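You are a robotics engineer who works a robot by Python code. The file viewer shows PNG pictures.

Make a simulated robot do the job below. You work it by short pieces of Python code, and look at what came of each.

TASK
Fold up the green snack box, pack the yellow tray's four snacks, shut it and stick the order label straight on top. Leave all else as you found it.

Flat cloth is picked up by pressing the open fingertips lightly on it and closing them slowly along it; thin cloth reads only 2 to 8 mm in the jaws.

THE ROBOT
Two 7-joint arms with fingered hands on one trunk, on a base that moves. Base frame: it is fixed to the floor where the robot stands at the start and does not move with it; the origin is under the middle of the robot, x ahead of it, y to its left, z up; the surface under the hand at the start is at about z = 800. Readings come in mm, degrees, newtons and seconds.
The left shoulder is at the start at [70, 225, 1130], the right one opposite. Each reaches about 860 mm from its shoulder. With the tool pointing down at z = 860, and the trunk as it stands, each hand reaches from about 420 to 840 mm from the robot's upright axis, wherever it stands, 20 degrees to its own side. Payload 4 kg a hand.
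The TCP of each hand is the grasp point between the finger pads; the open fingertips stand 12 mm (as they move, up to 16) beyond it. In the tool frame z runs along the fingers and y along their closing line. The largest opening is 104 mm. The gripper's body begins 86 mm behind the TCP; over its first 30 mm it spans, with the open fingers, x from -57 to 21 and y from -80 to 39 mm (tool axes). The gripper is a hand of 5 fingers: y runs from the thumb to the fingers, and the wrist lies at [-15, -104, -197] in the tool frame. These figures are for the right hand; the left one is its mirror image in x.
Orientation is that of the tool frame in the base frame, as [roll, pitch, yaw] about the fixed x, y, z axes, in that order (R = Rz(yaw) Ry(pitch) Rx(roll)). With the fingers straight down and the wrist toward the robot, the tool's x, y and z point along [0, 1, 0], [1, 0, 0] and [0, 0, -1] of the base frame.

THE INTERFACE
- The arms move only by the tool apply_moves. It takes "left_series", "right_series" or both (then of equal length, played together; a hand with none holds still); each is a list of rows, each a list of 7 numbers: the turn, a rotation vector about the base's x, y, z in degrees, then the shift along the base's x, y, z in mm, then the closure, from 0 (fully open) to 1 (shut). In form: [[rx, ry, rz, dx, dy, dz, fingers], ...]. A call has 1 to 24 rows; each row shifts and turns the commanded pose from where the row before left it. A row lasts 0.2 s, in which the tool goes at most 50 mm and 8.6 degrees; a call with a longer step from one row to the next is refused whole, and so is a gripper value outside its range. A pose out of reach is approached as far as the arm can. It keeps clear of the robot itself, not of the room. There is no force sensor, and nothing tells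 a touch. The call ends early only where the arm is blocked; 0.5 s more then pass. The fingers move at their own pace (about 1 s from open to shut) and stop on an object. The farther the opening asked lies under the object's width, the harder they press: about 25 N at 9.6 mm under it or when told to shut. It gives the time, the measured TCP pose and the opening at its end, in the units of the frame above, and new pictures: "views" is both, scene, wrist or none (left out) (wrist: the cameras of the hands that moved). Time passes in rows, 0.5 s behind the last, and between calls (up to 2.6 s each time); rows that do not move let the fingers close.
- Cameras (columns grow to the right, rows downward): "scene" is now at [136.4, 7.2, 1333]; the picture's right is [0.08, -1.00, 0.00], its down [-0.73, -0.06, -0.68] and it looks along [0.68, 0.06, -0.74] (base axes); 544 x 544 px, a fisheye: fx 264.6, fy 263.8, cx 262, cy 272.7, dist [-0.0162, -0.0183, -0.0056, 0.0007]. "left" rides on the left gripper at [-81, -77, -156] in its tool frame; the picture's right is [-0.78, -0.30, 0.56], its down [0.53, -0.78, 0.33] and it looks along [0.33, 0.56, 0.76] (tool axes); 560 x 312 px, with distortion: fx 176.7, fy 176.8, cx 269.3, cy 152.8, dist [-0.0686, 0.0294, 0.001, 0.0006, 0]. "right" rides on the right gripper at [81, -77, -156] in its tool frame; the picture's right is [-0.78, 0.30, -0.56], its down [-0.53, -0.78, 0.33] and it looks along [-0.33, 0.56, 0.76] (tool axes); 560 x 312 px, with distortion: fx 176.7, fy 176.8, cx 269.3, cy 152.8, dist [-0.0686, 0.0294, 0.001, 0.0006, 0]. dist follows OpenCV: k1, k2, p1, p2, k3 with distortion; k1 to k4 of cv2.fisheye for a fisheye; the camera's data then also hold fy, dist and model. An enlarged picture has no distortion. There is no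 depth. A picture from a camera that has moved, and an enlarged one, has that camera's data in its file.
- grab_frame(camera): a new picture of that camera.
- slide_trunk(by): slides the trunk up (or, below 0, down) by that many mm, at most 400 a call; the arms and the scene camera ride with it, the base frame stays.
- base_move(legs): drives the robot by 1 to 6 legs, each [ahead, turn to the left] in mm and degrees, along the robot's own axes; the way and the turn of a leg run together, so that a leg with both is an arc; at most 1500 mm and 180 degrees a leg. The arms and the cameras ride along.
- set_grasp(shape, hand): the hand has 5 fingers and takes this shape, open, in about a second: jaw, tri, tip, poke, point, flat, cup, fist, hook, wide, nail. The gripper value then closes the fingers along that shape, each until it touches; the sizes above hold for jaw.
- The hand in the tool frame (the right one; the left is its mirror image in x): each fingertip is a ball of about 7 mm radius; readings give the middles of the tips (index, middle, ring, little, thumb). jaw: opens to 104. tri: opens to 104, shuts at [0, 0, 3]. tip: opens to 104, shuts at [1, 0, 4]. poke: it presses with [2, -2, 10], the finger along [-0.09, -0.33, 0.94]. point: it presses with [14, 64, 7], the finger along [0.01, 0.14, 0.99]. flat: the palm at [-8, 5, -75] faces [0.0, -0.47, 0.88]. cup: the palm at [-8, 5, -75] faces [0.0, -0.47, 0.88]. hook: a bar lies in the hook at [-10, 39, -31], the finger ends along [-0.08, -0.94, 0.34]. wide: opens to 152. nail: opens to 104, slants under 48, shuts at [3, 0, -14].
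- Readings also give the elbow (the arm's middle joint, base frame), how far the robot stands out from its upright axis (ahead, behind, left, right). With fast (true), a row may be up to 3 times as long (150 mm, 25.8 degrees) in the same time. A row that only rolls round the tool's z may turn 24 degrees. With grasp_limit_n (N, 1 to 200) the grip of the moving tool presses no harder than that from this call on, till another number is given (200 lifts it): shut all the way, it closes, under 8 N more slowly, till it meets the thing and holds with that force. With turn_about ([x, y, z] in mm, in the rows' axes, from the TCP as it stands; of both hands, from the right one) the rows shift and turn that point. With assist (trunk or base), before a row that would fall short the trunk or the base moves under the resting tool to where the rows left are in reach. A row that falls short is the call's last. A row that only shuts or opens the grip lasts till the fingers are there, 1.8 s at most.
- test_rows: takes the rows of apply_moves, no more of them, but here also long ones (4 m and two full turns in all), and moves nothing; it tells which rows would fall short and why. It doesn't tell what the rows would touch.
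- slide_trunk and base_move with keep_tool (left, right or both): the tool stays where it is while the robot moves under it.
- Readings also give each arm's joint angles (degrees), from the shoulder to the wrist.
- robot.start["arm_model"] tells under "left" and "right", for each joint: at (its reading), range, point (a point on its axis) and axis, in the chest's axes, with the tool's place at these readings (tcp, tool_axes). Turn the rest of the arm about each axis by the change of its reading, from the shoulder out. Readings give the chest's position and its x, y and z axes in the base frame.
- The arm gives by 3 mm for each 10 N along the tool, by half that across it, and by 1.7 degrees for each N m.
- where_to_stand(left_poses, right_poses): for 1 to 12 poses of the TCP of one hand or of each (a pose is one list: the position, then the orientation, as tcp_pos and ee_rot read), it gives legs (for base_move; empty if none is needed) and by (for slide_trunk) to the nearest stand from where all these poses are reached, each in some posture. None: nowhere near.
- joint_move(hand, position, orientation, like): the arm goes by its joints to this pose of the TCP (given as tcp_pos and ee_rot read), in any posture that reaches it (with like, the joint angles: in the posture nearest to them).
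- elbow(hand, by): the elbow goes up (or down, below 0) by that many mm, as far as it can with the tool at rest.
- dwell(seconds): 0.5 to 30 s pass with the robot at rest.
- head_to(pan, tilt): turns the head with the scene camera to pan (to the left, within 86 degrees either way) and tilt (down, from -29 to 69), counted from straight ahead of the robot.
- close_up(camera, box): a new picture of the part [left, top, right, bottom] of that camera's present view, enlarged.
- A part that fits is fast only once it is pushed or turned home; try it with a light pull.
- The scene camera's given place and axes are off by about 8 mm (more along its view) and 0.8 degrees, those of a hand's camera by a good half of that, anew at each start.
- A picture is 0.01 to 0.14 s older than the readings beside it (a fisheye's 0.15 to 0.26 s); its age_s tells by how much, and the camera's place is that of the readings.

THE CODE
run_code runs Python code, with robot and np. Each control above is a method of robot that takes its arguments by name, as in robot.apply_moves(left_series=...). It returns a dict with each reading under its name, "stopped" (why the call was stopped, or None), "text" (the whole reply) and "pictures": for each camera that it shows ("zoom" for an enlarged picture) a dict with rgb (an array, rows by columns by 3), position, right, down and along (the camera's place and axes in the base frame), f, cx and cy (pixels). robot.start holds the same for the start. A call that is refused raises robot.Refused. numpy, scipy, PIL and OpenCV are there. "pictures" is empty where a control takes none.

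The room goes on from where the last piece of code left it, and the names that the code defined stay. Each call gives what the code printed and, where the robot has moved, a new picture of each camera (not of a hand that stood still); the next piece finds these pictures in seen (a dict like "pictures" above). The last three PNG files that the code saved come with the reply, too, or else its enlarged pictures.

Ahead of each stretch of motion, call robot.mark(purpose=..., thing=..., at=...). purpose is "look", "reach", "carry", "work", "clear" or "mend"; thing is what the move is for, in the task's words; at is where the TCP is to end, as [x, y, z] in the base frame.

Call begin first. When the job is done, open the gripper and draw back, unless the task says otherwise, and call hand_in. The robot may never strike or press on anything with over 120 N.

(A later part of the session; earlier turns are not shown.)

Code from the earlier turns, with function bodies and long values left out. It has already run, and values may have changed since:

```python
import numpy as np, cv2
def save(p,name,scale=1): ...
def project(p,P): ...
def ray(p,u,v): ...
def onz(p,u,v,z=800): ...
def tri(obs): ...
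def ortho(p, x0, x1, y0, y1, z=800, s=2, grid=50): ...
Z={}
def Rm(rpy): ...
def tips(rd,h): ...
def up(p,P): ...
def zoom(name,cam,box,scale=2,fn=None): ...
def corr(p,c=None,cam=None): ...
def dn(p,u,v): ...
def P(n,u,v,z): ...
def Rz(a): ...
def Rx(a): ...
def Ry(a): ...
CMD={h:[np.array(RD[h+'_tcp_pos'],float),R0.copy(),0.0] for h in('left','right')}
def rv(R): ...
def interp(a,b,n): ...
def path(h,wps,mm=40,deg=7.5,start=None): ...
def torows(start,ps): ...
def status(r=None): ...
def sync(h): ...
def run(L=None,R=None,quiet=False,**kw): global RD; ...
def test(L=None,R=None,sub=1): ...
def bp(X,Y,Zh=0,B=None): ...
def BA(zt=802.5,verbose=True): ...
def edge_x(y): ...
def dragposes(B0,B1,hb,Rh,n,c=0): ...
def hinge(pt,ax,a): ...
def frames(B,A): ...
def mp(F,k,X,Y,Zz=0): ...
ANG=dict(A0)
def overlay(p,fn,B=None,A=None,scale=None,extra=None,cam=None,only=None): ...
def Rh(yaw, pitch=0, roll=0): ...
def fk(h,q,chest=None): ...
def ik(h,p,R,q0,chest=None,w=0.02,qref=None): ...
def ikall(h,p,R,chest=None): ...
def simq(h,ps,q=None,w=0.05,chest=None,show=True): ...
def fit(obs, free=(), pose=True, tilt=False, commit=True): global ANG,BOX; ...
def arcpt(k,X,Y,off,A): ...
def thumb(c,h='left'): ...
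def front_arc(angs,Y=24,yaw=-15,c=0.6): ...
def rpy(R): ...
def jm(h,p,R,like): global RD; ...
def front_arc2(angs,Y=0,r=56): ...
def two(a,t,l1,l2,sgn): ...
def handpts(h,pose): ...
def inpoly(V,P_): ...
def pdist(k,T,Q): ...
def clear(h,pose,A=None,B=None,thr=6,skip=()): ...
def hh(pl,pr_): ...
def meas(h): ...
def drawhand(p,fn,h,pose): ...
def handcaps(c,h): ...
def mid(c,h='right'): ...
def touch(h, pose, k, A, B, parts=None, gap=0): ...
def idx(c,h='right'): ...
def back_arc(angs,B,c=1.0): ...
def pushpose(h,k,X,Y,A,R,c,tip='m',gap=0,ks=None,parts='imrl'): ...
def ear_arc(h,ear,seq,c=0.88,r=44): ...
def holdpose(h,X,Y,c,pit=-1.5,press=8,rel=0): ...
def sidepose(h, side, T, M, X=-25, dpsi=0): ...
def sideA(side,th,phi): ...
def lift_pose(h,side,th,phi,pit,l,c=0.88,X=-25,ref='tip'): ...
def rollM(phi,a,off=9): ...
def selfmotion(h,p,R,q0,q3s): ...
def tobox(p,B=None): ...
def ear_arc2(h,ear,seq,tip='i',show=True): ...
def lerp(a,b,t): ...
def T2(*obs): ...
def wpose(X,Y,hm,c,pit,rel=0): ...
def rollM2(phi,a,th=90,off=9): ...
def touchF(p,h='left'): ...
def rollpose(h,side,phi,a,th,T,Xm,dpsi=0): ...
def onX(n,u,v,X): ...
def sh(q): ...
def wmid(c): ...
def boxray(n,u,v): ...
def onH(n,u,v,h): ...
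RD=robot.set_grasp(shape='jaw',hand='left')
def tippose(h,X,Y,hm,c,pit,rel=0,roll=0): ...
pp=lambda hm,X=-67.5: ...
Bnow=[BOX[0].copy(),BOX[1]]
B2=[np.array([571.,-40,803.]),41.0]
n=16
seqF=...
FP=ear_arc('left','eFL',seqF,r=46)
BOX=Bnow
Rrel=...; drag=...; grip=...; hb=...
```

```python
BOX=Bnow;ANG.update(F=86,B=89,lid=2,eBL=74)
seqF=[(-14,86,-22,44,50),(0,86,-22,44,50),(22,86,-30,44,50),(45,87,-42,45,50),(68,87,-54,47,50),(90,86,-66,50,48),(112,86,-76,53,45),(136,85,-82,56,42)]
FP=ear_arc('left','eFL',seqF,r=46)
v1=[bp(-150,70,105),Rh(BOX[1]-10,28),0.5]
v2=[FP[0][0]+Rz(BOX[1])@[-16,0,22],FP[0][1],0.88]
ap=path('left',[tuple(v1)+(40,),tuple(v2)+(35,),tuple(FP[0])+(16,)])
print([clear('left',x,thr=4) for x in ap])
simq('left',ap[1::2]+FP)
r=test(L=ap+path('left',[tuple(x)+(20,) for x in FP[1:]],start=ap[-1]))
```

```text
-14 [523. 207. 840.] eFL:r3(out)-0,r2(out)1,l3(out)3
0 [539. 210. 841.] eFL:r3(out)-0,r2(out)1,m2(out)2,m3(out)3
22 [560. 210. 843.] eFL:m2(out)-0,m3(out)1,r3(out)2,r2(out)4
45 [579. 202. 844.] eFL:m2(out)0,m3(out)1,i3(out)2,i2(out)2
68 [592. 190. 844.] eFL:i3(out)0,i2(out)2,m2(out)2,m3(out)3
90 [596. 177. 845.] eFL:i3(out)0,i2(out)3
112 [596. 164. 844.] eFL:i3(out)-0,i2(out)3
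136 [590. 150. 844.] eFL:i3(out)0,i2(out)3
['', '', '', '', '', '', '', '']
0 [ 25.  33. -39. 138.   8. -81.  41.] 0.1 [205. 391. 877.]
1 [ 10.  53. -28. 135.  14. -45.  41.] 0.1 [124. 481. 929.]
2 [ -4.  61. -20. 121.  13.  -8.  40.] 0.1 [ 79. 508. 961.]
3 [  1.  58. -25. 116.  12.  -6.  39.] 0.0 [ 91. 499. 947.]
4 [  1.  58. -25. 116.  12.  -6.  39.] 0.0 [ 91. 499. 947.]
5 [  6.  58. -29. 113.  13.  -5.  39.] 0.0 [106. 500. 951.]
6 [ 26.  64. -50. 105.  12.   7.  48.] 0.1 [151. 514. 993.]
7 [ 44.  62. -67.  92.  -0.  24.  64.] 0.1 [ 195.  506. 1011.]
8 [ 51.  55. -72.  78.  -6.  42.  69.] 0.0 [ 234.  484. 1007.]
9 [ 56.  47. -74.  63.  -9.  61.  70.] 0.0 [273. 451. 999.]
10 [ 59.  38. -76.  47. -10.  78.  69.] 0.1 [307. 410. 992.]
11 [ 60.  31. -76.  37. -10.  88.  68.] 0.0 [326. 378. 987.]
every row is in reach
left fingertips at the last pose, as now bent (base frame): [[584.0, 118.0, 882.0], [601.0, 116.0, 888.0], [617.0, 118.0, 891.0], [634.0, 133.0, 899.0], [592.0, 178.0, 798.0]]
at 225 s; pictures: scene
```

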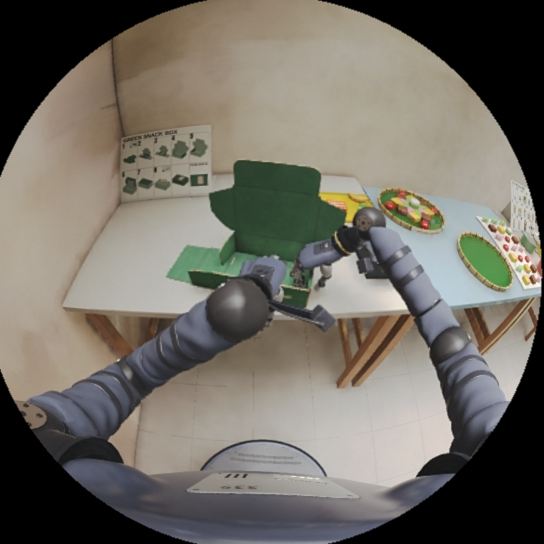

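```python
seqF=[(-14,86,-22,50,50),(0,86,-22,50,50),(22,86,-29,50,50),(45,87,-39,50,50),(68,87,-49,51,50),(90,86,-59,52,48),(112,86,-67,54,45),(136,85,-72,56,42)]
FP=ear_arc('left','eFL',seqF,r=46)
v2=[FP[0][0]+Rz(BOX[1])@[-16,0,22],FP[0][1],0.88]
ap=path('left',[tuple(v1)+(40,),tuple(v2)+(35,),tuple(FP[0])+(16,)])
hb=np.array([-34,-114.5,42]);Rrel=Rh(90,0)@Ry(-13)
grip=[bp(*hb),Rz(BOX[1])@Rrel,0.8]
Rp=path('right',[tuple(grip)+(6,)],deg=5);g1=[grip[0],grip[1],1.0];Rp+=[g1]*3+[[grip[0]+[0,0,-3],grip[1],1.0],[grip[0]+[0,0,-6],grip[1],1.0]]
print(len(ap),len(Rp))
robot.mark(purpose='reach',thing='green snack box: right wall and front-left ear',at=[float(v) for v in FP[0][0]])
run(L=ap,R=Rp)
print(tobox(tips(RD,'right')).round(1))
zoom('s','scene',[150,170,370,390],2);overlay(Z['s'],'s.png')
zoom('l','left',[140,0,560,290],2);overlay(Z['l'],'l.png')
```

```text
-14 [524. 207. 839.] eFL:r3(out)0,r2(out)2,l3(out)3
0 [540. 210. 840.] eFL:r3(out)-0,r2(out)3,m2(out)3,m3(out)4
22 [562. 208. 842.] eFL:m2(out)0,m3(out)1,r3(out)1,i3(out)3
45 [580. 200. 843.] eFL:i3(out)-0,m2(out)1,m3(out)2,i2(out)2
68 [591. 190. 843.] eFL:i3(out)-0,i2(out)3
90 [596. 177. 844.] eFL:i3(out)0,i2(out)3
112 [596. 163. 844.] eFL:i3(out)-0,i2(out)3
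136 [590. 149. 844.] eFL:i3(out)0,i2(out)2
9 8
left tcp [524.8 207.  840.3] err [ 0.8 -0.   1.1] rot err [-0.1 -0.  -0.1] w 15.3 elbow [76.1, 483.9, 922.7] q [-3.4, 52.5, -21.0, 113.7, 7.0, 1.1, 39.0]
right tcp [566.  -71.4 841.3] err [-0.8  0.7  2.3] rot err [ 0.2 -0.   0.3] w 3.4 elbow [296.2, -361.2, 930.1] q [46.2, 26.8, -42.5, 95.2, 63.5, -75.0, -40.0]
[[ -42.4 -107.9   32.8]
 [ -23.8 -107.6   38.1]
 [  -8.6 -107.4   45.6]
 [   3.  -108.6   59.5]
 [ -35.3 -126.1   35.9]]
at 227 s; pictures: scene, right, left, s.png, l.png
```

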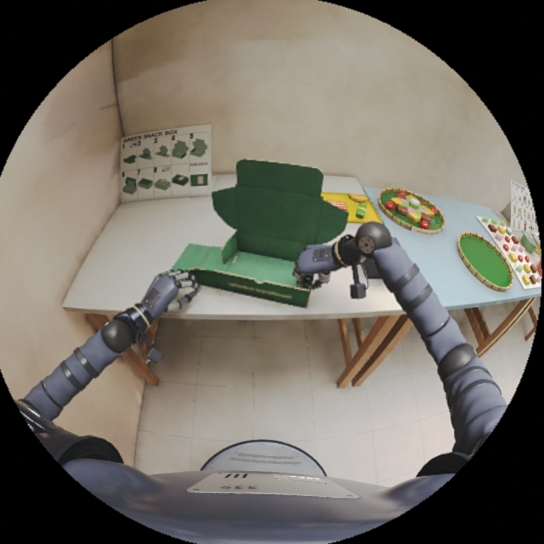

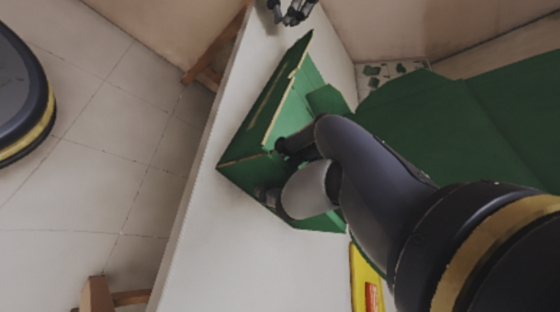

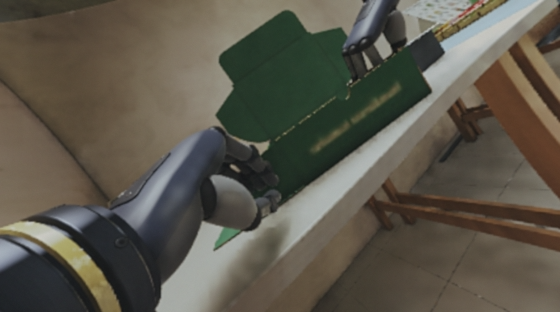

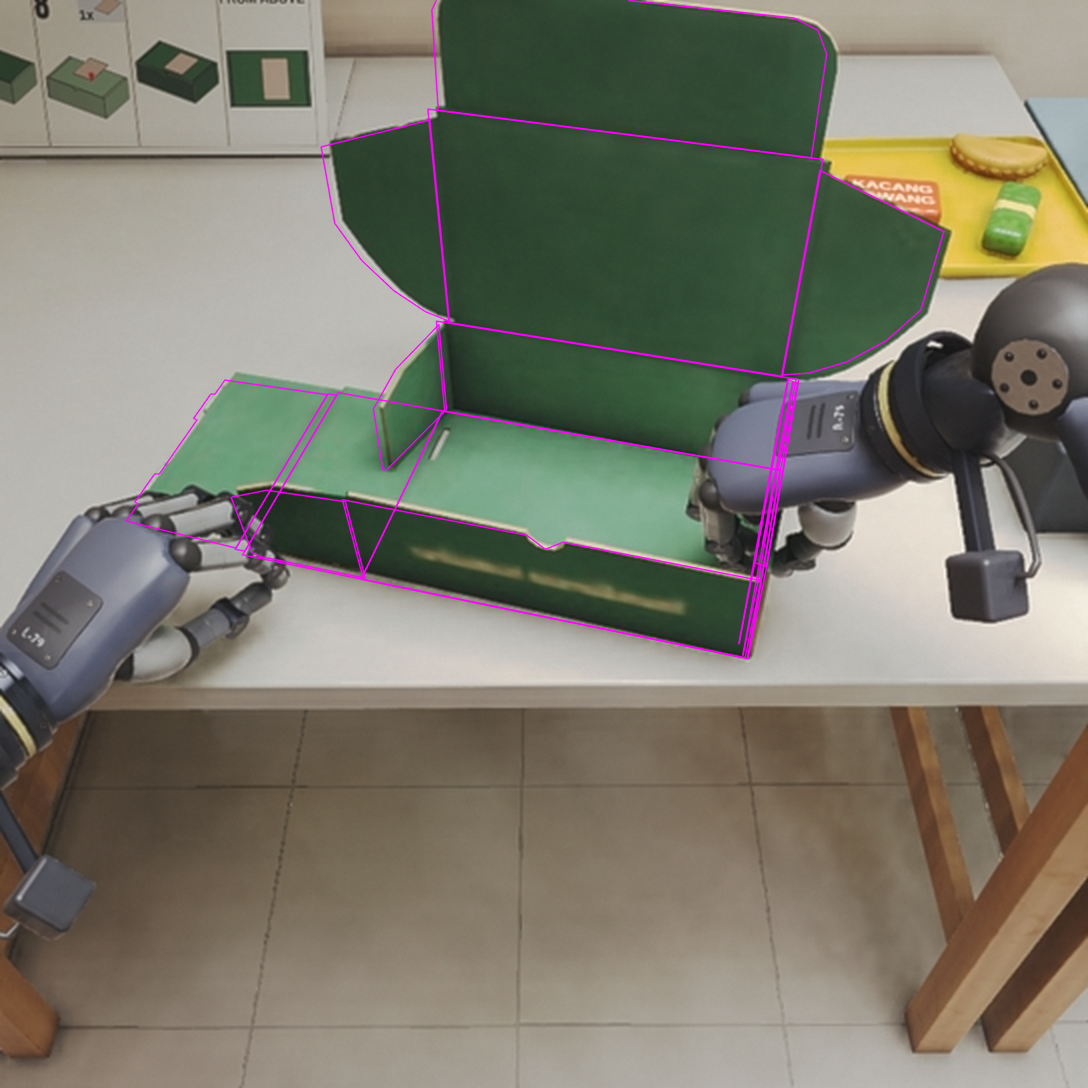

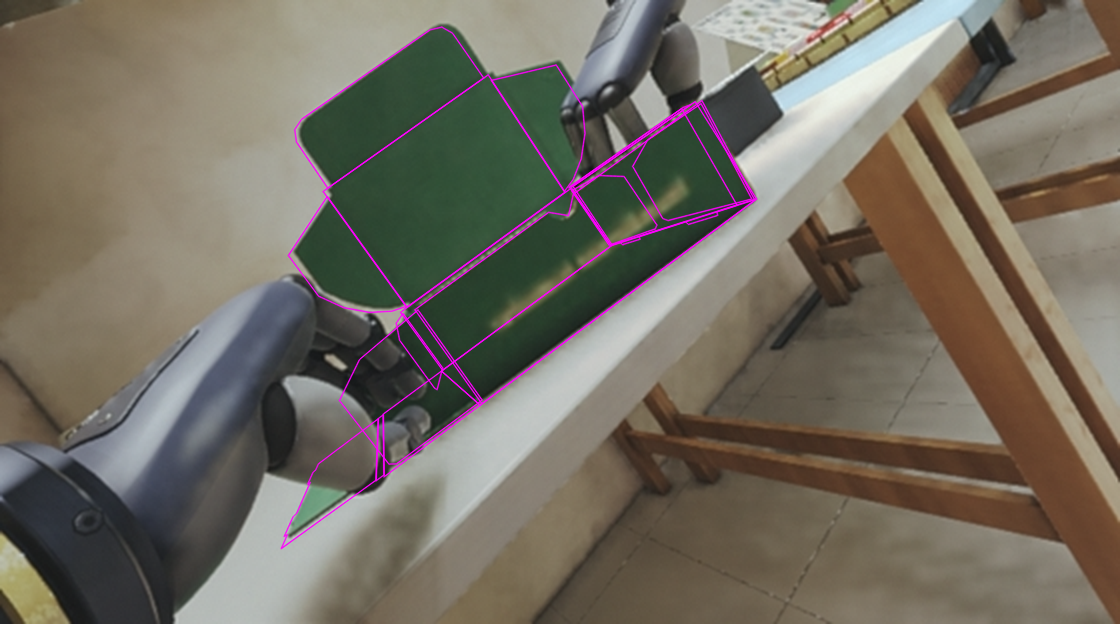

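```python
BOX=[np.array([622.2,33.8,803.]),-11.0]
FP=ear_arc('left','eFL',seqF,r=46)
Lp=path('left',[tuple(x)+(13,) for x in FP[1:]],deg=6)
Rp=path('right',[(CMD['right'][0]+[0,0,-5],None,None,2.5)])
robot.mark(purpose='work',thing='green snack box: front-left ear',at=[float(v) for v in FP[-1][0]])
run(L=Lp,R=Rp)
ANG.update(eFL=136,F=85)
zoom('s','scene',[150,170,370,390],2);overlay(Z['s'],'s.png')
zoom('l','left',[140,0,560,290],2);overlay(Z['l'],'l.png')
```

```text
-14 [529. 208. 839.] eFL:r3(out)0,r2(out)2,l3(out)3
0 [545. 210. 840.] eFL:r3(out)-0,r2(out)3,m2(out)3,m3(out)4
22 [567. 208. 842.] eFL:m2(out)-0,m3(out)1,r3(out)1,i3(out)3
45 [585. 200. 843.] eFL:i3(out)0,m2(out)1,m3(out)2,i2(out)2
68 [596. 189. 843.] eFL:i3(out)-0,i2(out)3
90 [600. 176. 844.] eFL:i3(out)-0,i2(out)3
112 [600. 163. 844.] eFL:i3(out)-0,i2(out)3
136 [594. 149. 844.] eFL:i3(out)0,i2(out)2
left tcp [594.1 148.8 846.1] err [ 0.  -0.   2.1] rot err [0.2 0.1 0.3] w 14.2 elbow [292.7, 416.9, 980.7] q [55.3, 38.7, -72.0, 52.5, -8.9, 72.1, 68.4]
right tcp [566.4 -72.8 839.5] err [-0.4 -0.7  5.5] rot err [ 0.3 -0.4 -0.2] w 2.6 elbow [296.3, -360.6, 929.0] q [45.8, 26.9, -42.4, 95.3, 63.1, -74.5, -39.8]
at 231 s; pictures: scene, left, s.png, l.png
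```

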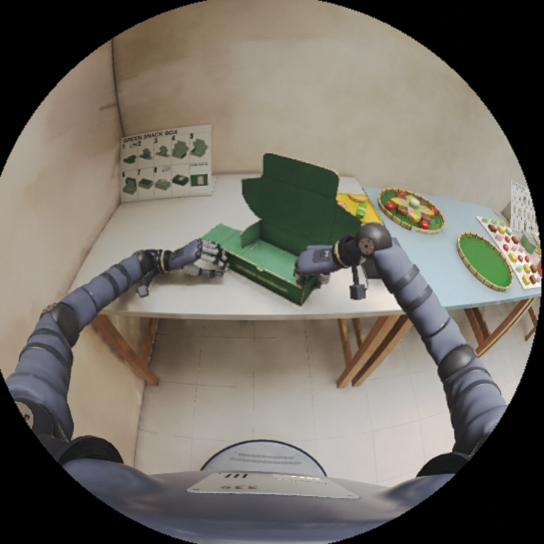

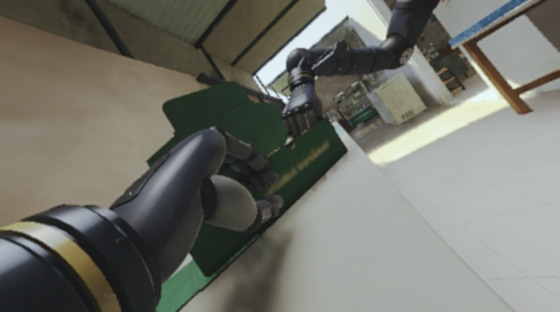

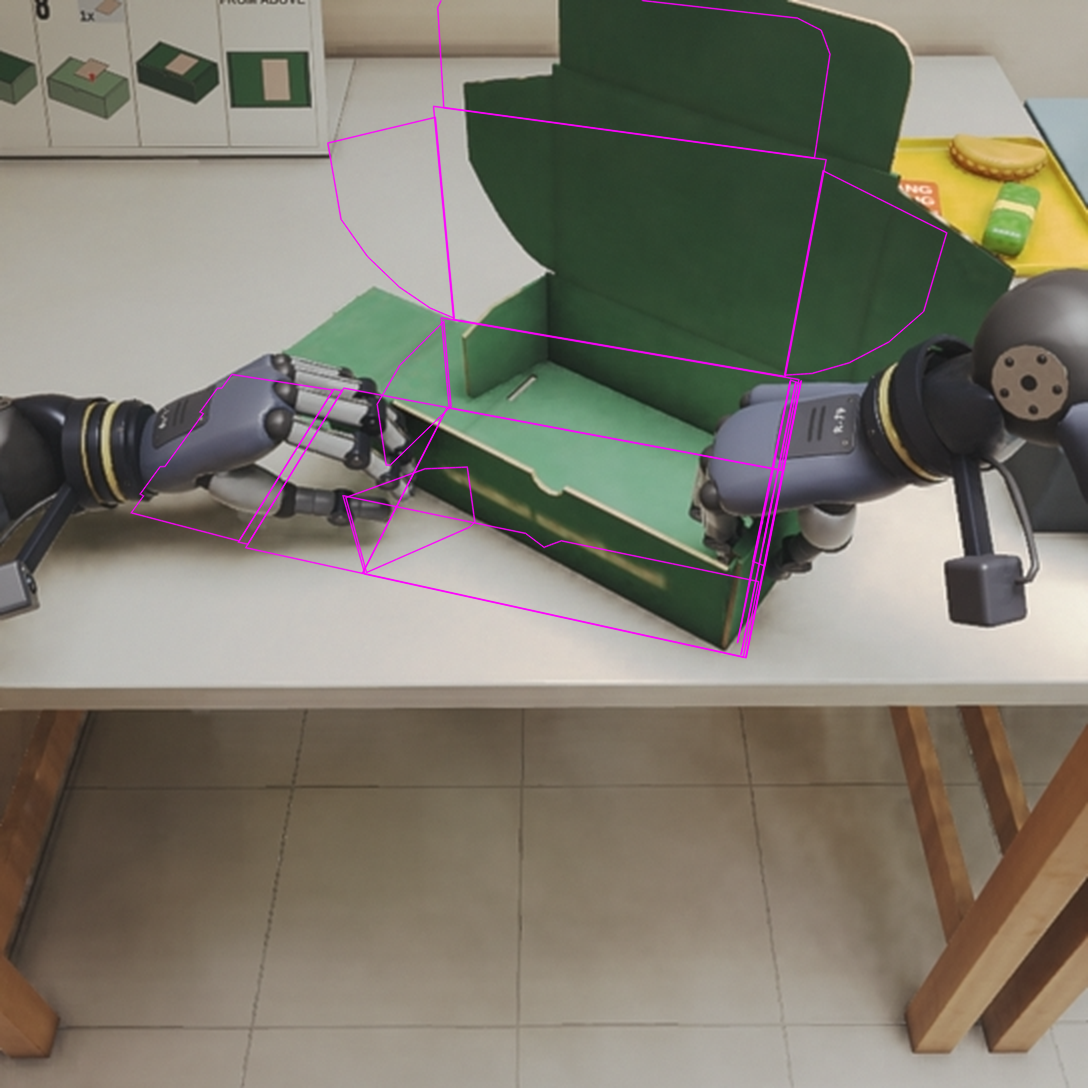

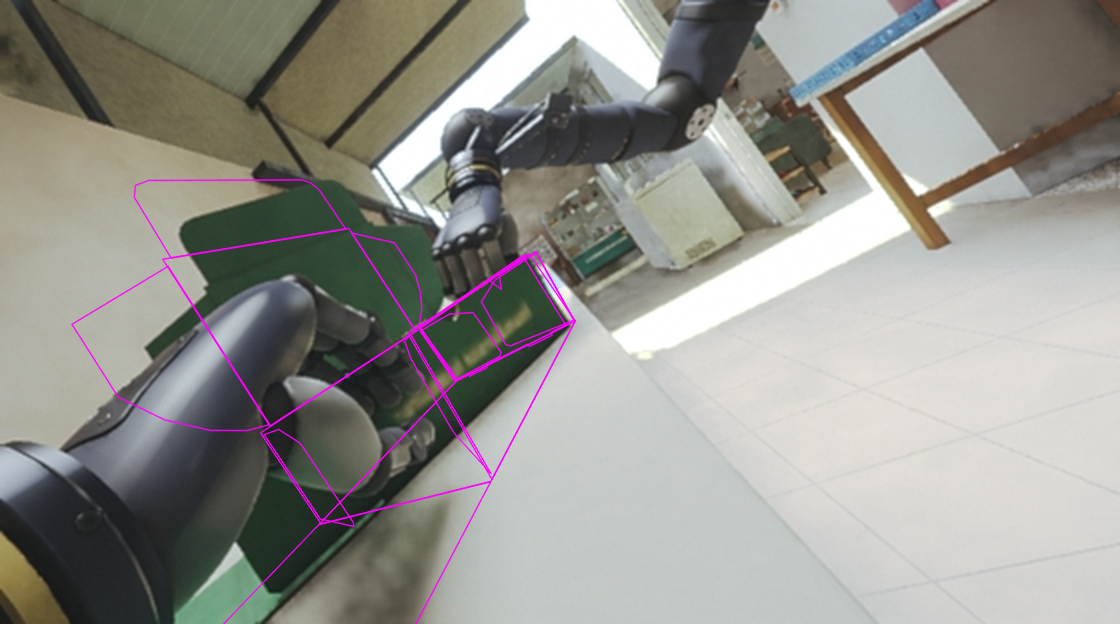

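```python
ANG.update(eFL=0,F=88)
BOX=[np.array([655.,12,803.]),-31.0]
fit([('s',725,648,'base',-78,-117.5),('s',549,362,'base',78,116),('s',533,378,'base',57,111.5),('s',374,287,'IL',70.5,279.5),('s',465,83,'dL',272,176),('s',1015,268,'dR',272,-176),('s',468,396,'eBL',81,186),('s',728,567,'F',-154.3,-116),('s',529,469,'F',-154.3,10),('s',565,489,'F',-154.3,-10),('s',549,272,'B',155.5,116),('l',572,318,'base',-78,-117.5),('l',272,592,'eFL',-80,186)],free=['F','B','eBL','lid','eFL'])
print(RD['right_fingertips']);print(tobox(tips(RD,'right')).round(1));print(tobox(tips(RD,'left')).round(1))
overlay(Z['s'],'s.png');overlay(Z['l'],'l.png')
zoom('r2','right',[170,80,400,270],2,'r.png')
```

```text
box [653.4   8.2 803. ] [-30.5] {'F': np.float64(86.2), 'B': np.float64(89.8), 'eBL': np.float64(72.9), 'lid': np.float64(0.3), 'eFL': np.float64(13.0)} res [2.5 3.1 2.3 1.7 1.1 2.2 0.3 2.1 3.6 1.5 2.4 7.5 1.2]
[[3.7, 8.3, 4.2], [-11.2, 3.9, 3.0], [-27.0, 1.9, -0.2], [-41.8, 2.7, -12.9], [2.4, -11.5, 1.2]]
[[ -39.2 -107.1   31.6]
 [ -24.3 -106.3   36.2]
 [  -9.9 -103.2   42.9]
 [   0.7  -98.5   58.7]
 [ -31.8 -125.5   34.7]]
[[-120.5   79.3   51.6]
 [-106.7   88.5   52.2]
 [ -95.8  102.    54.7]
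 [ -90.1  118.4   62.8]
 [-126.2   95.2   30. ]]
at 231 s; pictures: s.png, l.png, r.png
```

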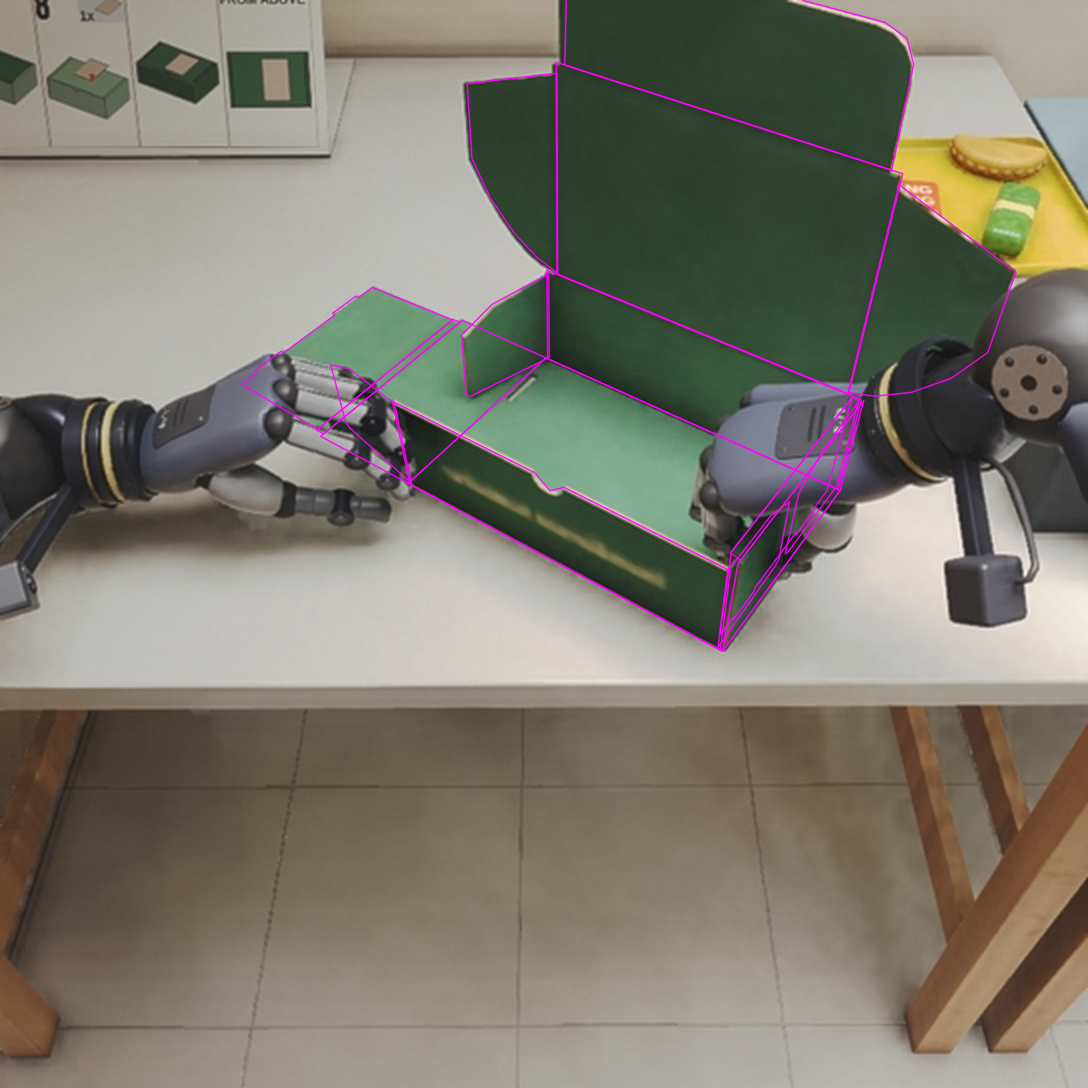

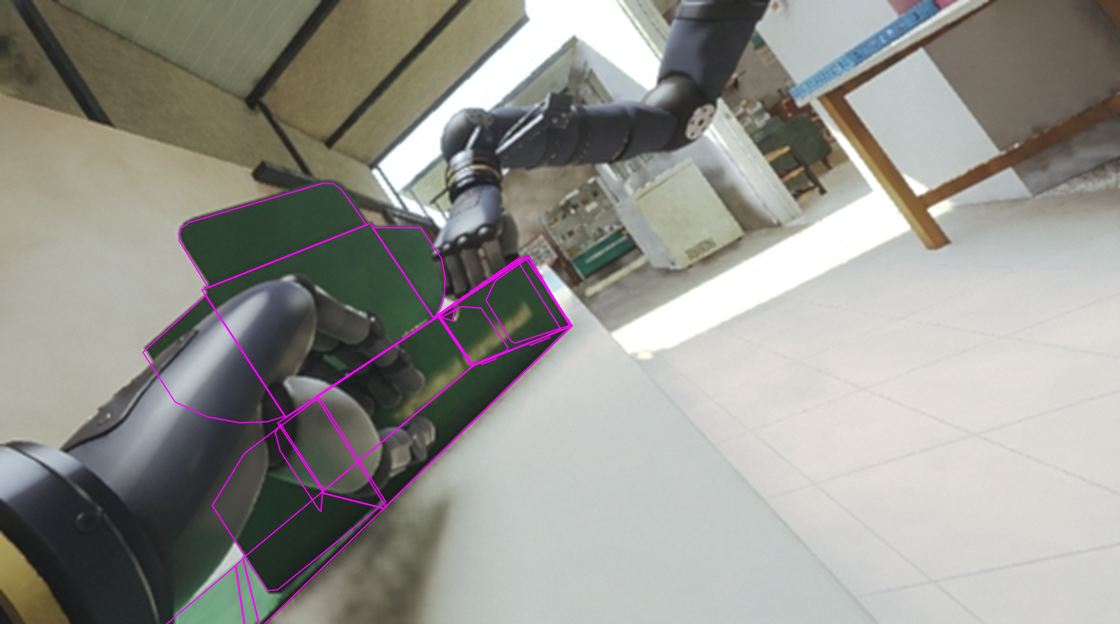

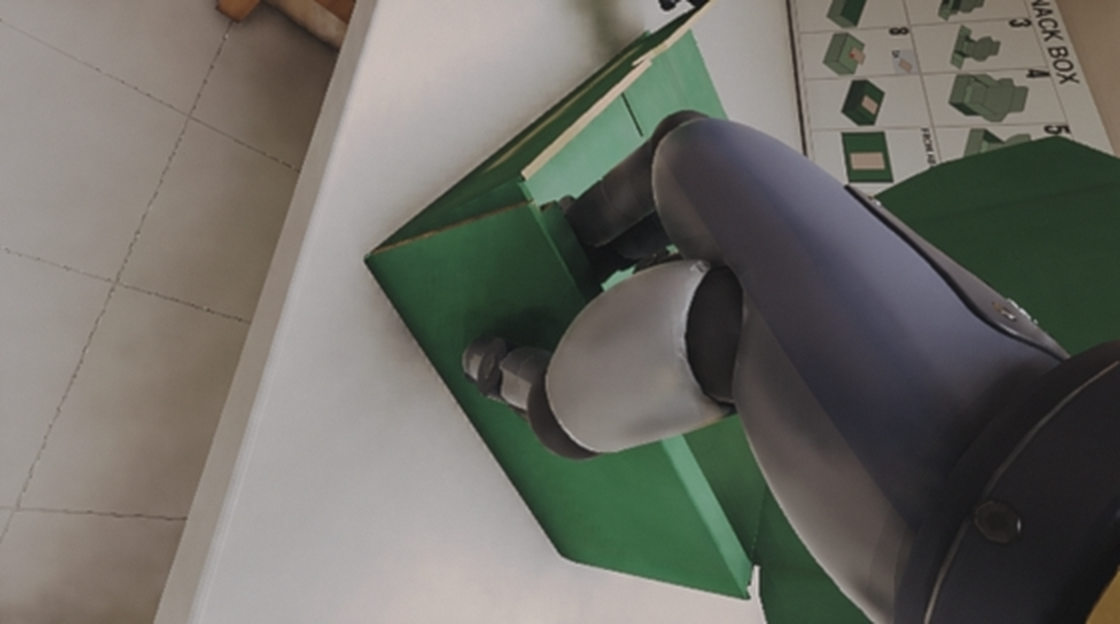

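```python
hb=np.array([-34,-114.5,40]);p0=CMD['right'][0].copy();p0[2]=839.5;pe=bp(*hb,B=B2);pe[2]=840
Rrel=Rh(90,0)@Ry(-13);y0=-10.0;y1=41+7
n=17;drag=[[p0+(pe-p0)*t,Rz(y0+(y1-y0)*t)@Rrel,1.0] for t in np.arange(1,n+1)/n]
lw1=[CMD['left'][0]+np.array([-28,14,45]),Rh(-78,54),0.88];lw2=[np.array([520.,160,930]),Rh(-66,54),0.88];lw3=[np.array([395.,105,925]),Rh(-40,58),0.88]
Lp=path('left',[tuple(lw1)+(20,),tuple(lw2)+(30,),tuple(lw3)+(14,)])
Rp=[CMD['right']]*2+[[p0+[0,0,-3],CMD['right'][1],1.0],[p0,CMD['right'][1],1.0]]+drag
print(len(Lp),len(Rp));simq('left',Lp[1::3])
r=test(L=Lp,R=Rp)
```

```text
16 21
0 [ 54.  48. -71.  68.  -8.  63.  71.] 0.0 [265. 457. 997.]
1 [ 49.  62. -68.  94.  -3.  42.  69.] 0.1 [ 204.  508. 1023.]
2 [ 36.  69. -58. 112.   8.  25.  57.] 0.1 [ 156.  528. 1028.]
3 [  8.  67. -34. 125.  12.  12.  44.] 0.1 [106. 523. 991.]
4 [-13.  56. -18. 135.   6.   0.  38.] 0.1 [ 45. 494. 938.]
every row is in reach
left fingertips at the last pose, as now bent (base frame): [[400.0, 94.0, 935.0], [411.0, 106.0, 936.0], [420.0, 122.0, 938.0], [422.0, 138.0, 946.0], [392.0, 108.0, 913.0]]
right fingertips at the last pose, as now bent (base frame): [[613.0, -146.0, 836.0], [626.0, -138.0, 840.0], [637.0, -128.0, 848.0], [644.0, -119.0, 863.0], [628.0, -157.0, 838.0]]
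at 231 s; pictures: scene
```

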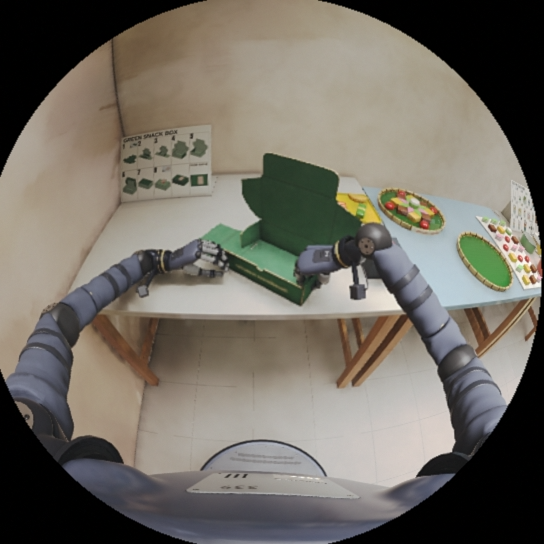

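```python
lw2=[np.array([520.,140,925]),Rh(-68,58),0.88];lw3=[np.array([400.,70,920]),Rh(-54,66),0.88]
Lp=path('left',[tuple(lw1)+(20,),tuple(lw2)+(30,),tuple(lw3)+(14,)])
simq('left',Lp[1::3]+[Lp[-1]])
robot.mark(purpose='carry',thing='green snack box: turn its left wall over the table edge',at=[float(v) for v in pe])
run(L=Lp,R=Rp)
BOX=[B2[0].copy(),41.0];ANG.update(eFL=0)
zoom('s','scene',[170,170,400,400],2);overlay(Z['s'],'s.png')
zoom('r2','right',[140,20,420,290],2);overlay(Z['r2'],'r.png')
```

```text
0 [ 54.  48. -71.  68.  -8.  63.  71.] 0.0 [265. 457. 997.]
1 [ 47.  59. -66.  92.  -2.  44.  67.] 0.1 [ 210.  500. 1011.]
2 [ 35.  64. -58. 107.   7.  31.  55.] 0.1 [ 171.  513. 1003.]
3 [ 20.  63. -47. 117.  13.  24.  43.] 0.1 [138. 512. 979.]
4 [  3.  58. -35. 125.  14.  17.  32.] 0.0 [ 96. 497. 943.]
5 [ -6.  52. -30. 129.  13.  14.  26.] 0.0 [ 64. 480. 919.]
left tcp [399.5  72.  921.3] err [-0.5  2.   1.3] rot err [0.2 0.1 0.3] w 14.2 elbow [67.2, 483.3, 922.1] q [-5.7, 53.1, -31.0, 129.8, 17.6, 13.8, 22.0]
right tcp [ 621.1 -148.6  841.6] err [0.6 0.1 1.6] rot err [-0.1 -0.  -0. ] w 1.9 elbow [376.0, -301.1, 1022.6] q [68.3, 15.7, -46.7, 39.9, 86.6, -104.8, -121.5]
at 235 s; pictures: scene, right, left, s.png, r.png
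```

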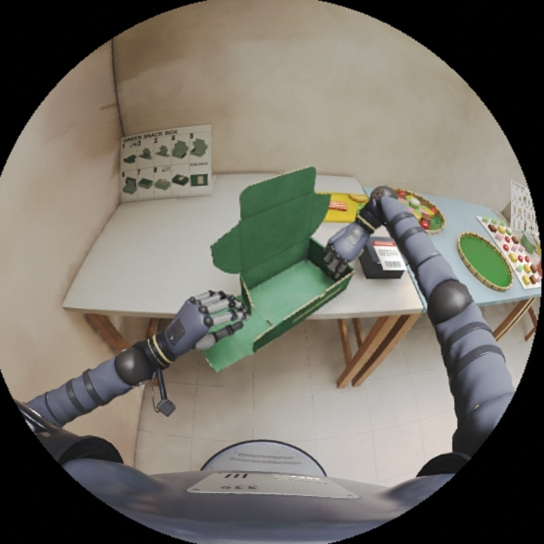

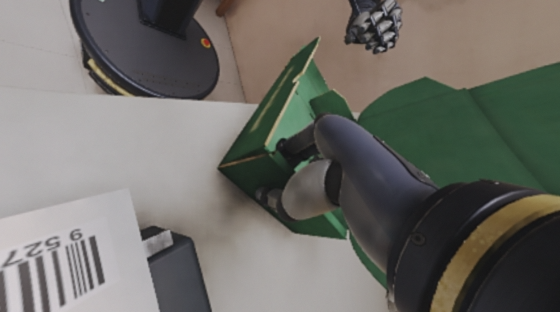

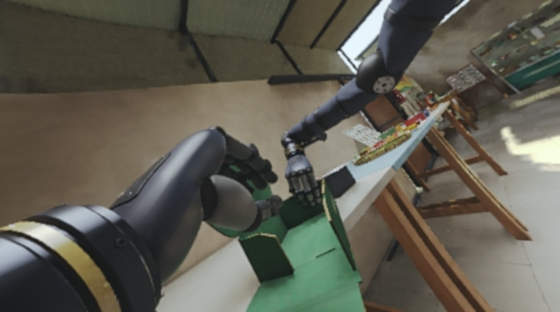

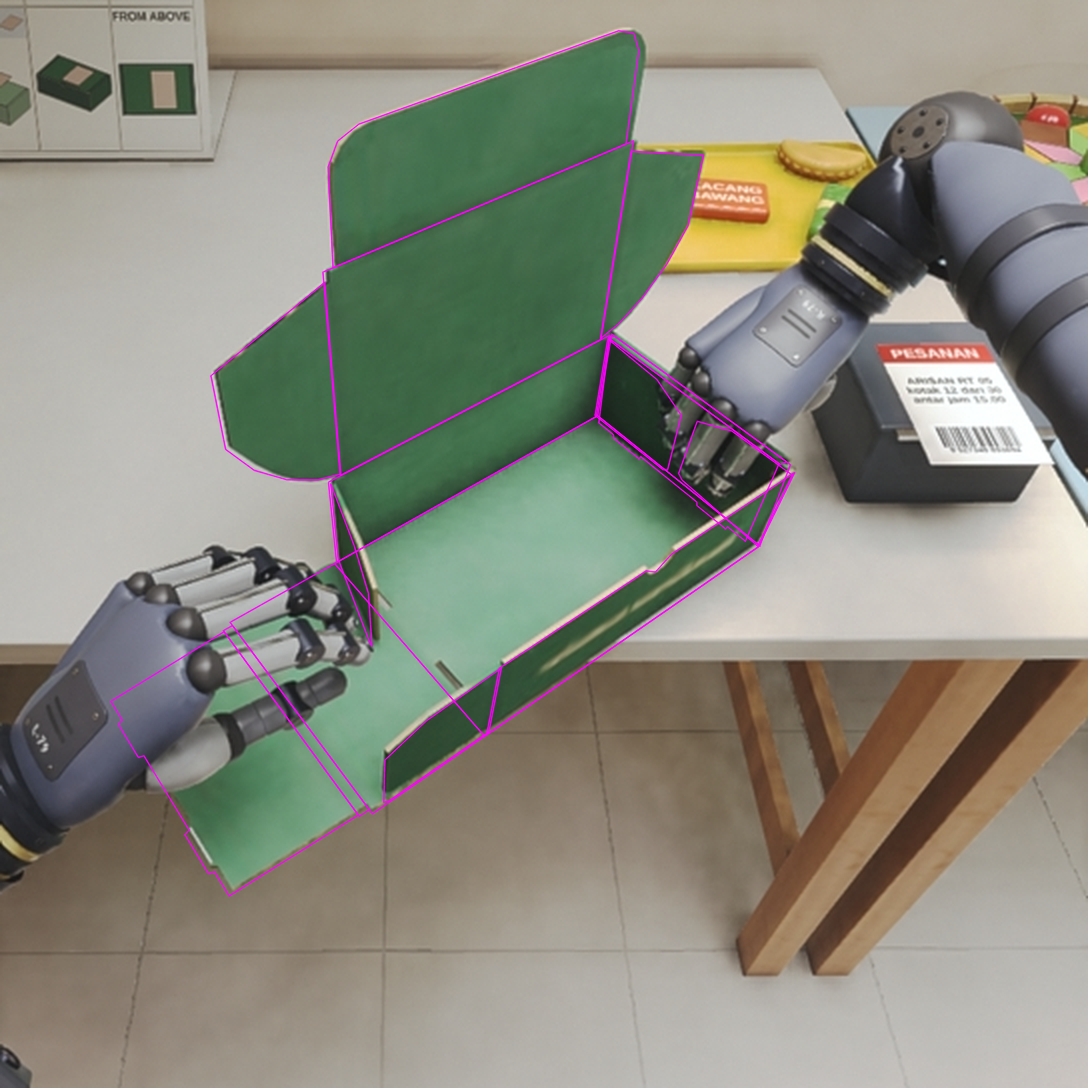

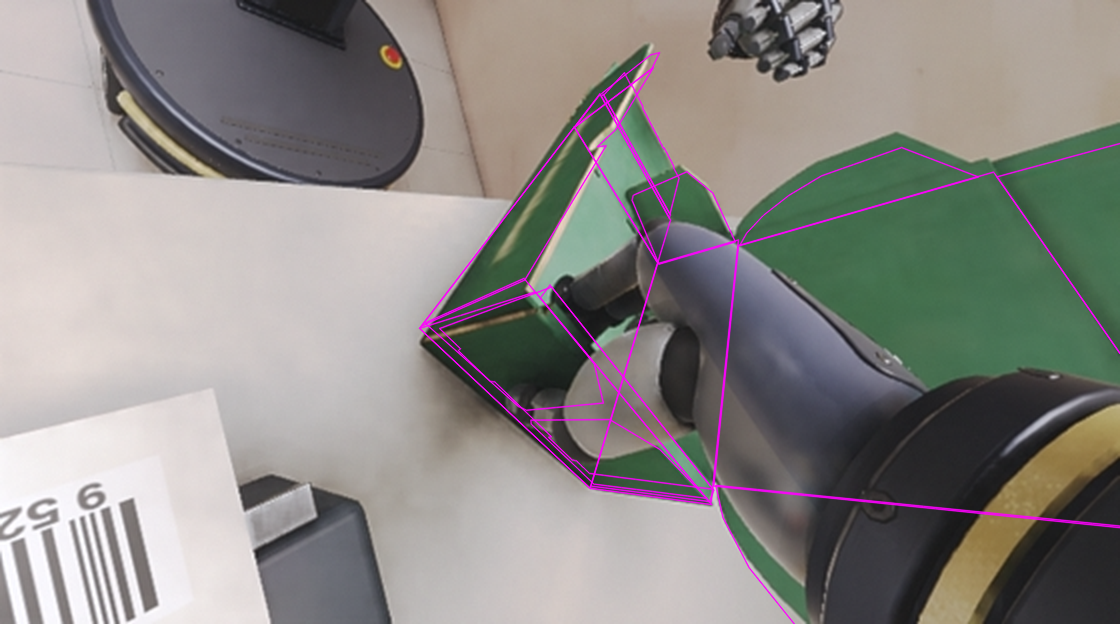

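```python
ANG.update(F=86,B=90,lid=0,eBL=75)
seqF=[(-14,86,-80,58,52),(0,86,-80,58,52),(22,87,-82,58,52),(45,89,-84,58,52),(68,89,-87,58,51),(90,87,-90,58,48),(112,85,-93,59,45),(137,84,-96,60,42)]
FP=ear_arc('left','eFL',seqF,r=46)
H=holdpose('right',-17,-36,0.3,-2,8)
print([hh(x,H) for x in FP])
v1=[FP[0][0]+np.array([0,12,80]),Rh(-44,62),0.88];v2=[FP[0][0]+Rz(BOX[1])@[-10,0,40],FP[0][1],0.88]
ap=path('left',[tuple(v1)+(30,),tuple(v2)+(25,),tuple(FP[0])+(16,)])
print([clear('left',x,thr=4) for x in ap])
simq('left',ap[1::2]+FP)
r=test(L=ap+path('left',[tuple(x)+(20,) for x in FP[1:]],start=ap[-1]))
o0=[CMD['right'][0],CMD['right'][1],0.75];o1=[CMD['right'][0]+[-4,4,62],Rz(BOX[1]+2)@Rh(90,0)@Ry(-14),0.7]
o2=[bp(-50,-70,112),Rh(BOX[1]+40,0),0.45];o3=holdpose('right',-24,-36,0.18,-1,-85);o4=holdpose('right',-24,-36,0.18,-2,-12)
Rp=[o0]+path('right',[tuple(o1)+(24,),tuple(o2),tuple(o3),tuple(o4)+(25,),tuple(holdpose('right',-17,-36,0.3,-2,-1))+(8,),tuple(H)+(5,)],start=o0,deg=8.3)
print([(i,clear('right',x,thr=3,skip=('base',))) for i,x in enumerate(Rp)])
r=test(R=Rp)
```

```text
-14 [362.  -1. 837.] eFL:r2(out)-1,l3(in)-1,r3(out)-0,l2(in)3
0 [357.   5. 837.] eFL:l3(out)-0,l2(out)5
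22 [382.  34. 840.] eFL:l3(out)-2,r3(out)-0,r2(out)3
45 [408.  47. 840.] eFL:r3(out)-0
68 [434.  45. 841.] eFL:r3(out)0,m3(out)3
90 [451.  32. 842.] eBL:l3(out)0 | eFL:m3(out)0,i3(out)0,r3(out)3,m2(out)3
112 [457.  22. 844.] eFL:i3(out)-0
137 [462.   9. 844.] eFL:i3(out)-0
['m1-cam 111', 'm1-cam 118', 'm1-cam 128', 'i1-cam 130', 'i1-cam 124', 'i1-cam 112', 'i1-cam 103', 'i1-cam 95']
['', '', '', '', '', '', 'eFL:l3(out)3', 'eFL:l3(out)0,l2(out)2']
0 [-15.  39. -30. 137.  10.  -1.  15.] 0.0 [ 20. 426. 872.]
1 [-22.  27. -32. 138.   1.  -8.   8.] 0.0 [-26. 365. 846.]
2 [-25.  23. -33. 134.  -2.  -5.   5.] 0.0 [-46. 342. 843.]
3 [-25.  23. -32. 129.  -1.  -0.   6.] 0.0 [-44. 345. 844.]
4 [-25.  23. -32. 129.  -1.  -0.   6.] 0.0 [-44. 345. 844.]
5 [-26.  24. -31. 129.  -1.   1.   6.] 0.0 [-50. 351. 848.]
6 [-21.  32. -29. 128.   4.   2.  11.] 0.0 [-15. 390. 856.]
7 [-14.  36. -30. 125.   7.   3.  15.] 0.0 [ 20. 413. 862.]
8 [ -5.  40. -35. 121.  10.   4.  19.] 0.0 [ 63. 427. 868.]
9 [  3.  41. -40. 118.  11.   5.  21.] 0.0 [ 98. 431. 872.]
10 [  8.  41. -45. 115.  11.   8.  23.] 0.0 [120. 433. 878.]
11 [ 13.  41. -49. 112.  11.  10.  25.] 0.0 [141. 431. 881.]
every row is in reach
left fingertips at the last pose, as now bent (base frame): [[464.0, -3.0, 854.0], [478.0, 7.0, 855.0], [490.0, 19.0, 857.0], [497.0, 35.0, 865.0], [461.0, 12.0, 832.0]]
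[(0, ''), (1, ''), (2, ''), (3, ''), (4, ''), (5, ''), (6, ''), (7, ''), (8, ''), (9, ''), (10, ''), (11, ''), (12, ''), (13, ''), (14, ''), (15, ''), (16, ''), (17, ''), (18, ''), (19, ''), (20, ''), (21, 'F:t0(out)-1'), (22, 'F:t0(out)-4 | TABLE:m3 -1'), (23, 'F:t0(out)-5 | TABLE:m3 -6')]
every row is in reach
right fingertips at the last pose, as now bent (base frame): [[540.0, -89.0, 805.0], [552.0, -104.0, 806.0], [563.0, -118.0, 809.0], [572.0, -128.0, 822.0], [532.0, -109.0, 806.0]]
at 235 s; pictures: scene
```

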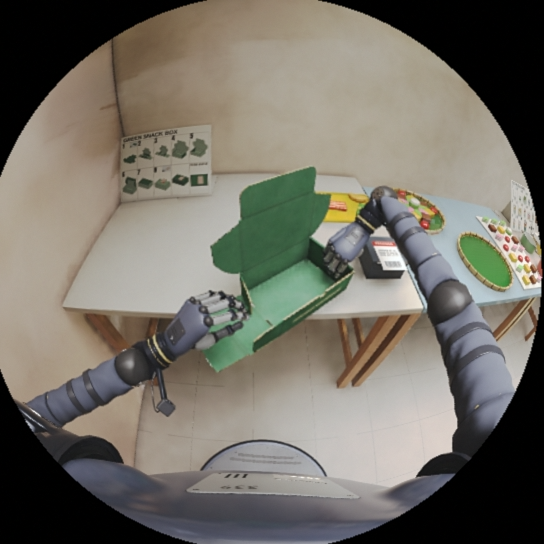

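```python
seqF=[(-10,86,-74,64,40),(0,86,-74,64,40),(22,87,-76,64,44),(45,89,-78,64,48),(68,89,-81,64,48),(90,87,-84,64,46),(112,85,-89,64,44),(137,84,-94,65,42)]
FP=ear_arc('left','eFL',seqF,r=47)
FP[0]=[FP[1][0]+Rz(BOX[1])@[-9,0,0],FP[1][1],0.88]
v1=[FP[0][0]+np.array([0,12,78]),Rh(-40,65),0.88];v2=[FP[0][0]+Rz(BOX[1])@[-6,0,40],FP[0][1],0.88]
ap=path('left',[tuple(v1)+(18,),tuple(v2)+(16,),tuple(FP[0])+(12,)])
print([clear('left',x,thr=4) for x in ap])
simq('left',ap[3::3]+FP[::2])
Lp=[CMD['left']]*(len(Rp)-len(ap))+ap
print(min(int(hh(a,b).split()[-1]) for a,b in zip(Lp,Rp)))
r=test(L=ap+path('left',[tuple(x)+(20,) for x in FP[1:]],start=ap[-1]))
```

```text
-10 [365. -17. 836.] eFL:l3(out)0,l2(out)0
0 [367.  -5. 837.] eFL:l3(out)-0,l2(out)3
22 [387.  25. 840.] eFL:l3(out)-6,r3(out)-0,r2(out)4
45 [410.  40. 840.] eFL:r3(out)0,l3(out)5
68 [435.  39. 840.] eFL:r3(out)-0,m3(out)1
90 [449.  30. 842.] eFL:i3(out)-0,m3(out)2
112 [456.  21. 844.] eBL:l3(in)5 | eFL:i3(out)0
137 [463.   8. 844.] eFL:i3(out)0
['', '', '', '', '', '', '', '', '', '', '', '']
0 [-20.  30. -30. 137.   5.  -1.  10.] 0.0 [-12. 383. 851.]
1 [-28.  17. -32. 134.  -4.   0.   1.] 0.0 [-67. 311. 841.]
2 [-31.  14. -31. 128.  -5.   6.  -0.] 0.0 [-80. 293. 843.]
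3 [-30.  14. -31. 124.  -4.  10.  -0.] 0.0 [-78. 294. 842.]
4 [-25.  22. -27. 124.   0.   9.   6.] 0.0 [-45. 337. 841.]
5 [-12.  30. -30. 119.   5.   9.  14.] 0.0 [ 25. 380. 841.]
6 [  1.  35. -38. 113.   7.  12.  21.] 0.0 [ 88. 405. 853.]
99
every row is in reach
left fingertips at the last pose, as now bent (base frame): [[464.0, -3.0, 855.0], [478.0, 7.0, 856.0], [490.0, 20.0, 858.0], [495.0, 37.0, 864.0], [462.0, 11.0, 831.0]]
at 235 s; pictures: scene
```

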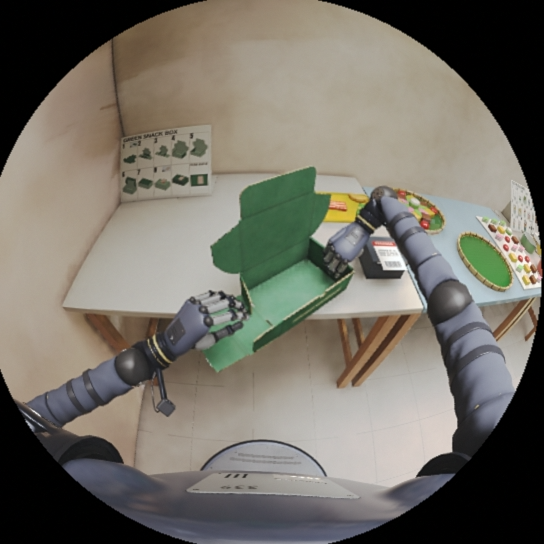

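```python
seqF=[(-10,86,-74,64,40),(0,86,-74,64,40),(22,87,-74,64,37),(45,89,-76,64,44),(68,89,-80,64,47),(90,87,-84,64,46),(112,85,-89,64,44),(137,84,-94,65,42)]
FP=ear_arc('left','eFL',seqF,r=47)
robot.mark(purpose='reach',thing='green snack box: base and front-left ear',at=[float(v) for v in H[0]])
run(L=Lp,R=Rp)
print(tobox(tips(RD,'right')).round(1));print(tobox(tips(RD,'left')).round(1))
zoom('s','scene',[170,190,400,420],2);overlay(Z['s'],'s.png')
zoom('r2','right',[0,0,400,290],2);overlay(Z['r2'],'r.png')
```

```text
-10 [365. -17. 836.] eFL:l3(out)0,l2(out)0
0 [367.  -5. 837.] eFL:l3(out)-0,l2(out)3
22 [385.  16. 839.] eFL:l3(out)0
45 [411.  36. 840.] eFL:r3(out)-0,l3(out)3
68 [435.  38. 840.] eFL:r3(out)-0,m3(out)1,i3(out)4
90 [449.  30. 842.] eFL:i3(out)-0,m3(out)2
112 [456.  21. 844.] eBL:l3(in)5 | eFL:i3(out)0
137 [463.   8. 844.] eFL:i3(out)0
left tcp [359.1 -10.8 838.7] err [-1.5 -0.4  1.6] rot err [ 0.  -0.1  0.2] w 14.2 elbow [-76.7, 295.3, 840.7] q [-30.0, 14.0, -30.9, 124.3, -2.5, 9.4, -2.0]
right tcp [542.7 -98.2 815.3] err [0.8 0.2 7.8] rot err [ 0.5 -0.7  0. ] w 74.0 elbow [267.9, -389.1, 924.9] q [41.6, 32.4, -45.6, 104.0, 47.8, -73.4, 7.9]
[[ -16.4  -19.7    7.5]
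 [ -16.9  -36.3    8.8]
 [ -15.2  -53.2   10.7]
 [ -13.9  -68.3   25.1]
 [-105.6  -25.     9.8]]
[[-143.6  150.8   45.6]
 [-127.4  154.3   46.4]
 [-112.4  163.2   48.3]
 [-100.8  176.1   54.9]
 [-142.1  164.5   21.9]]
at 241 s; pictures: scene, right, left, s.png, r.png
```

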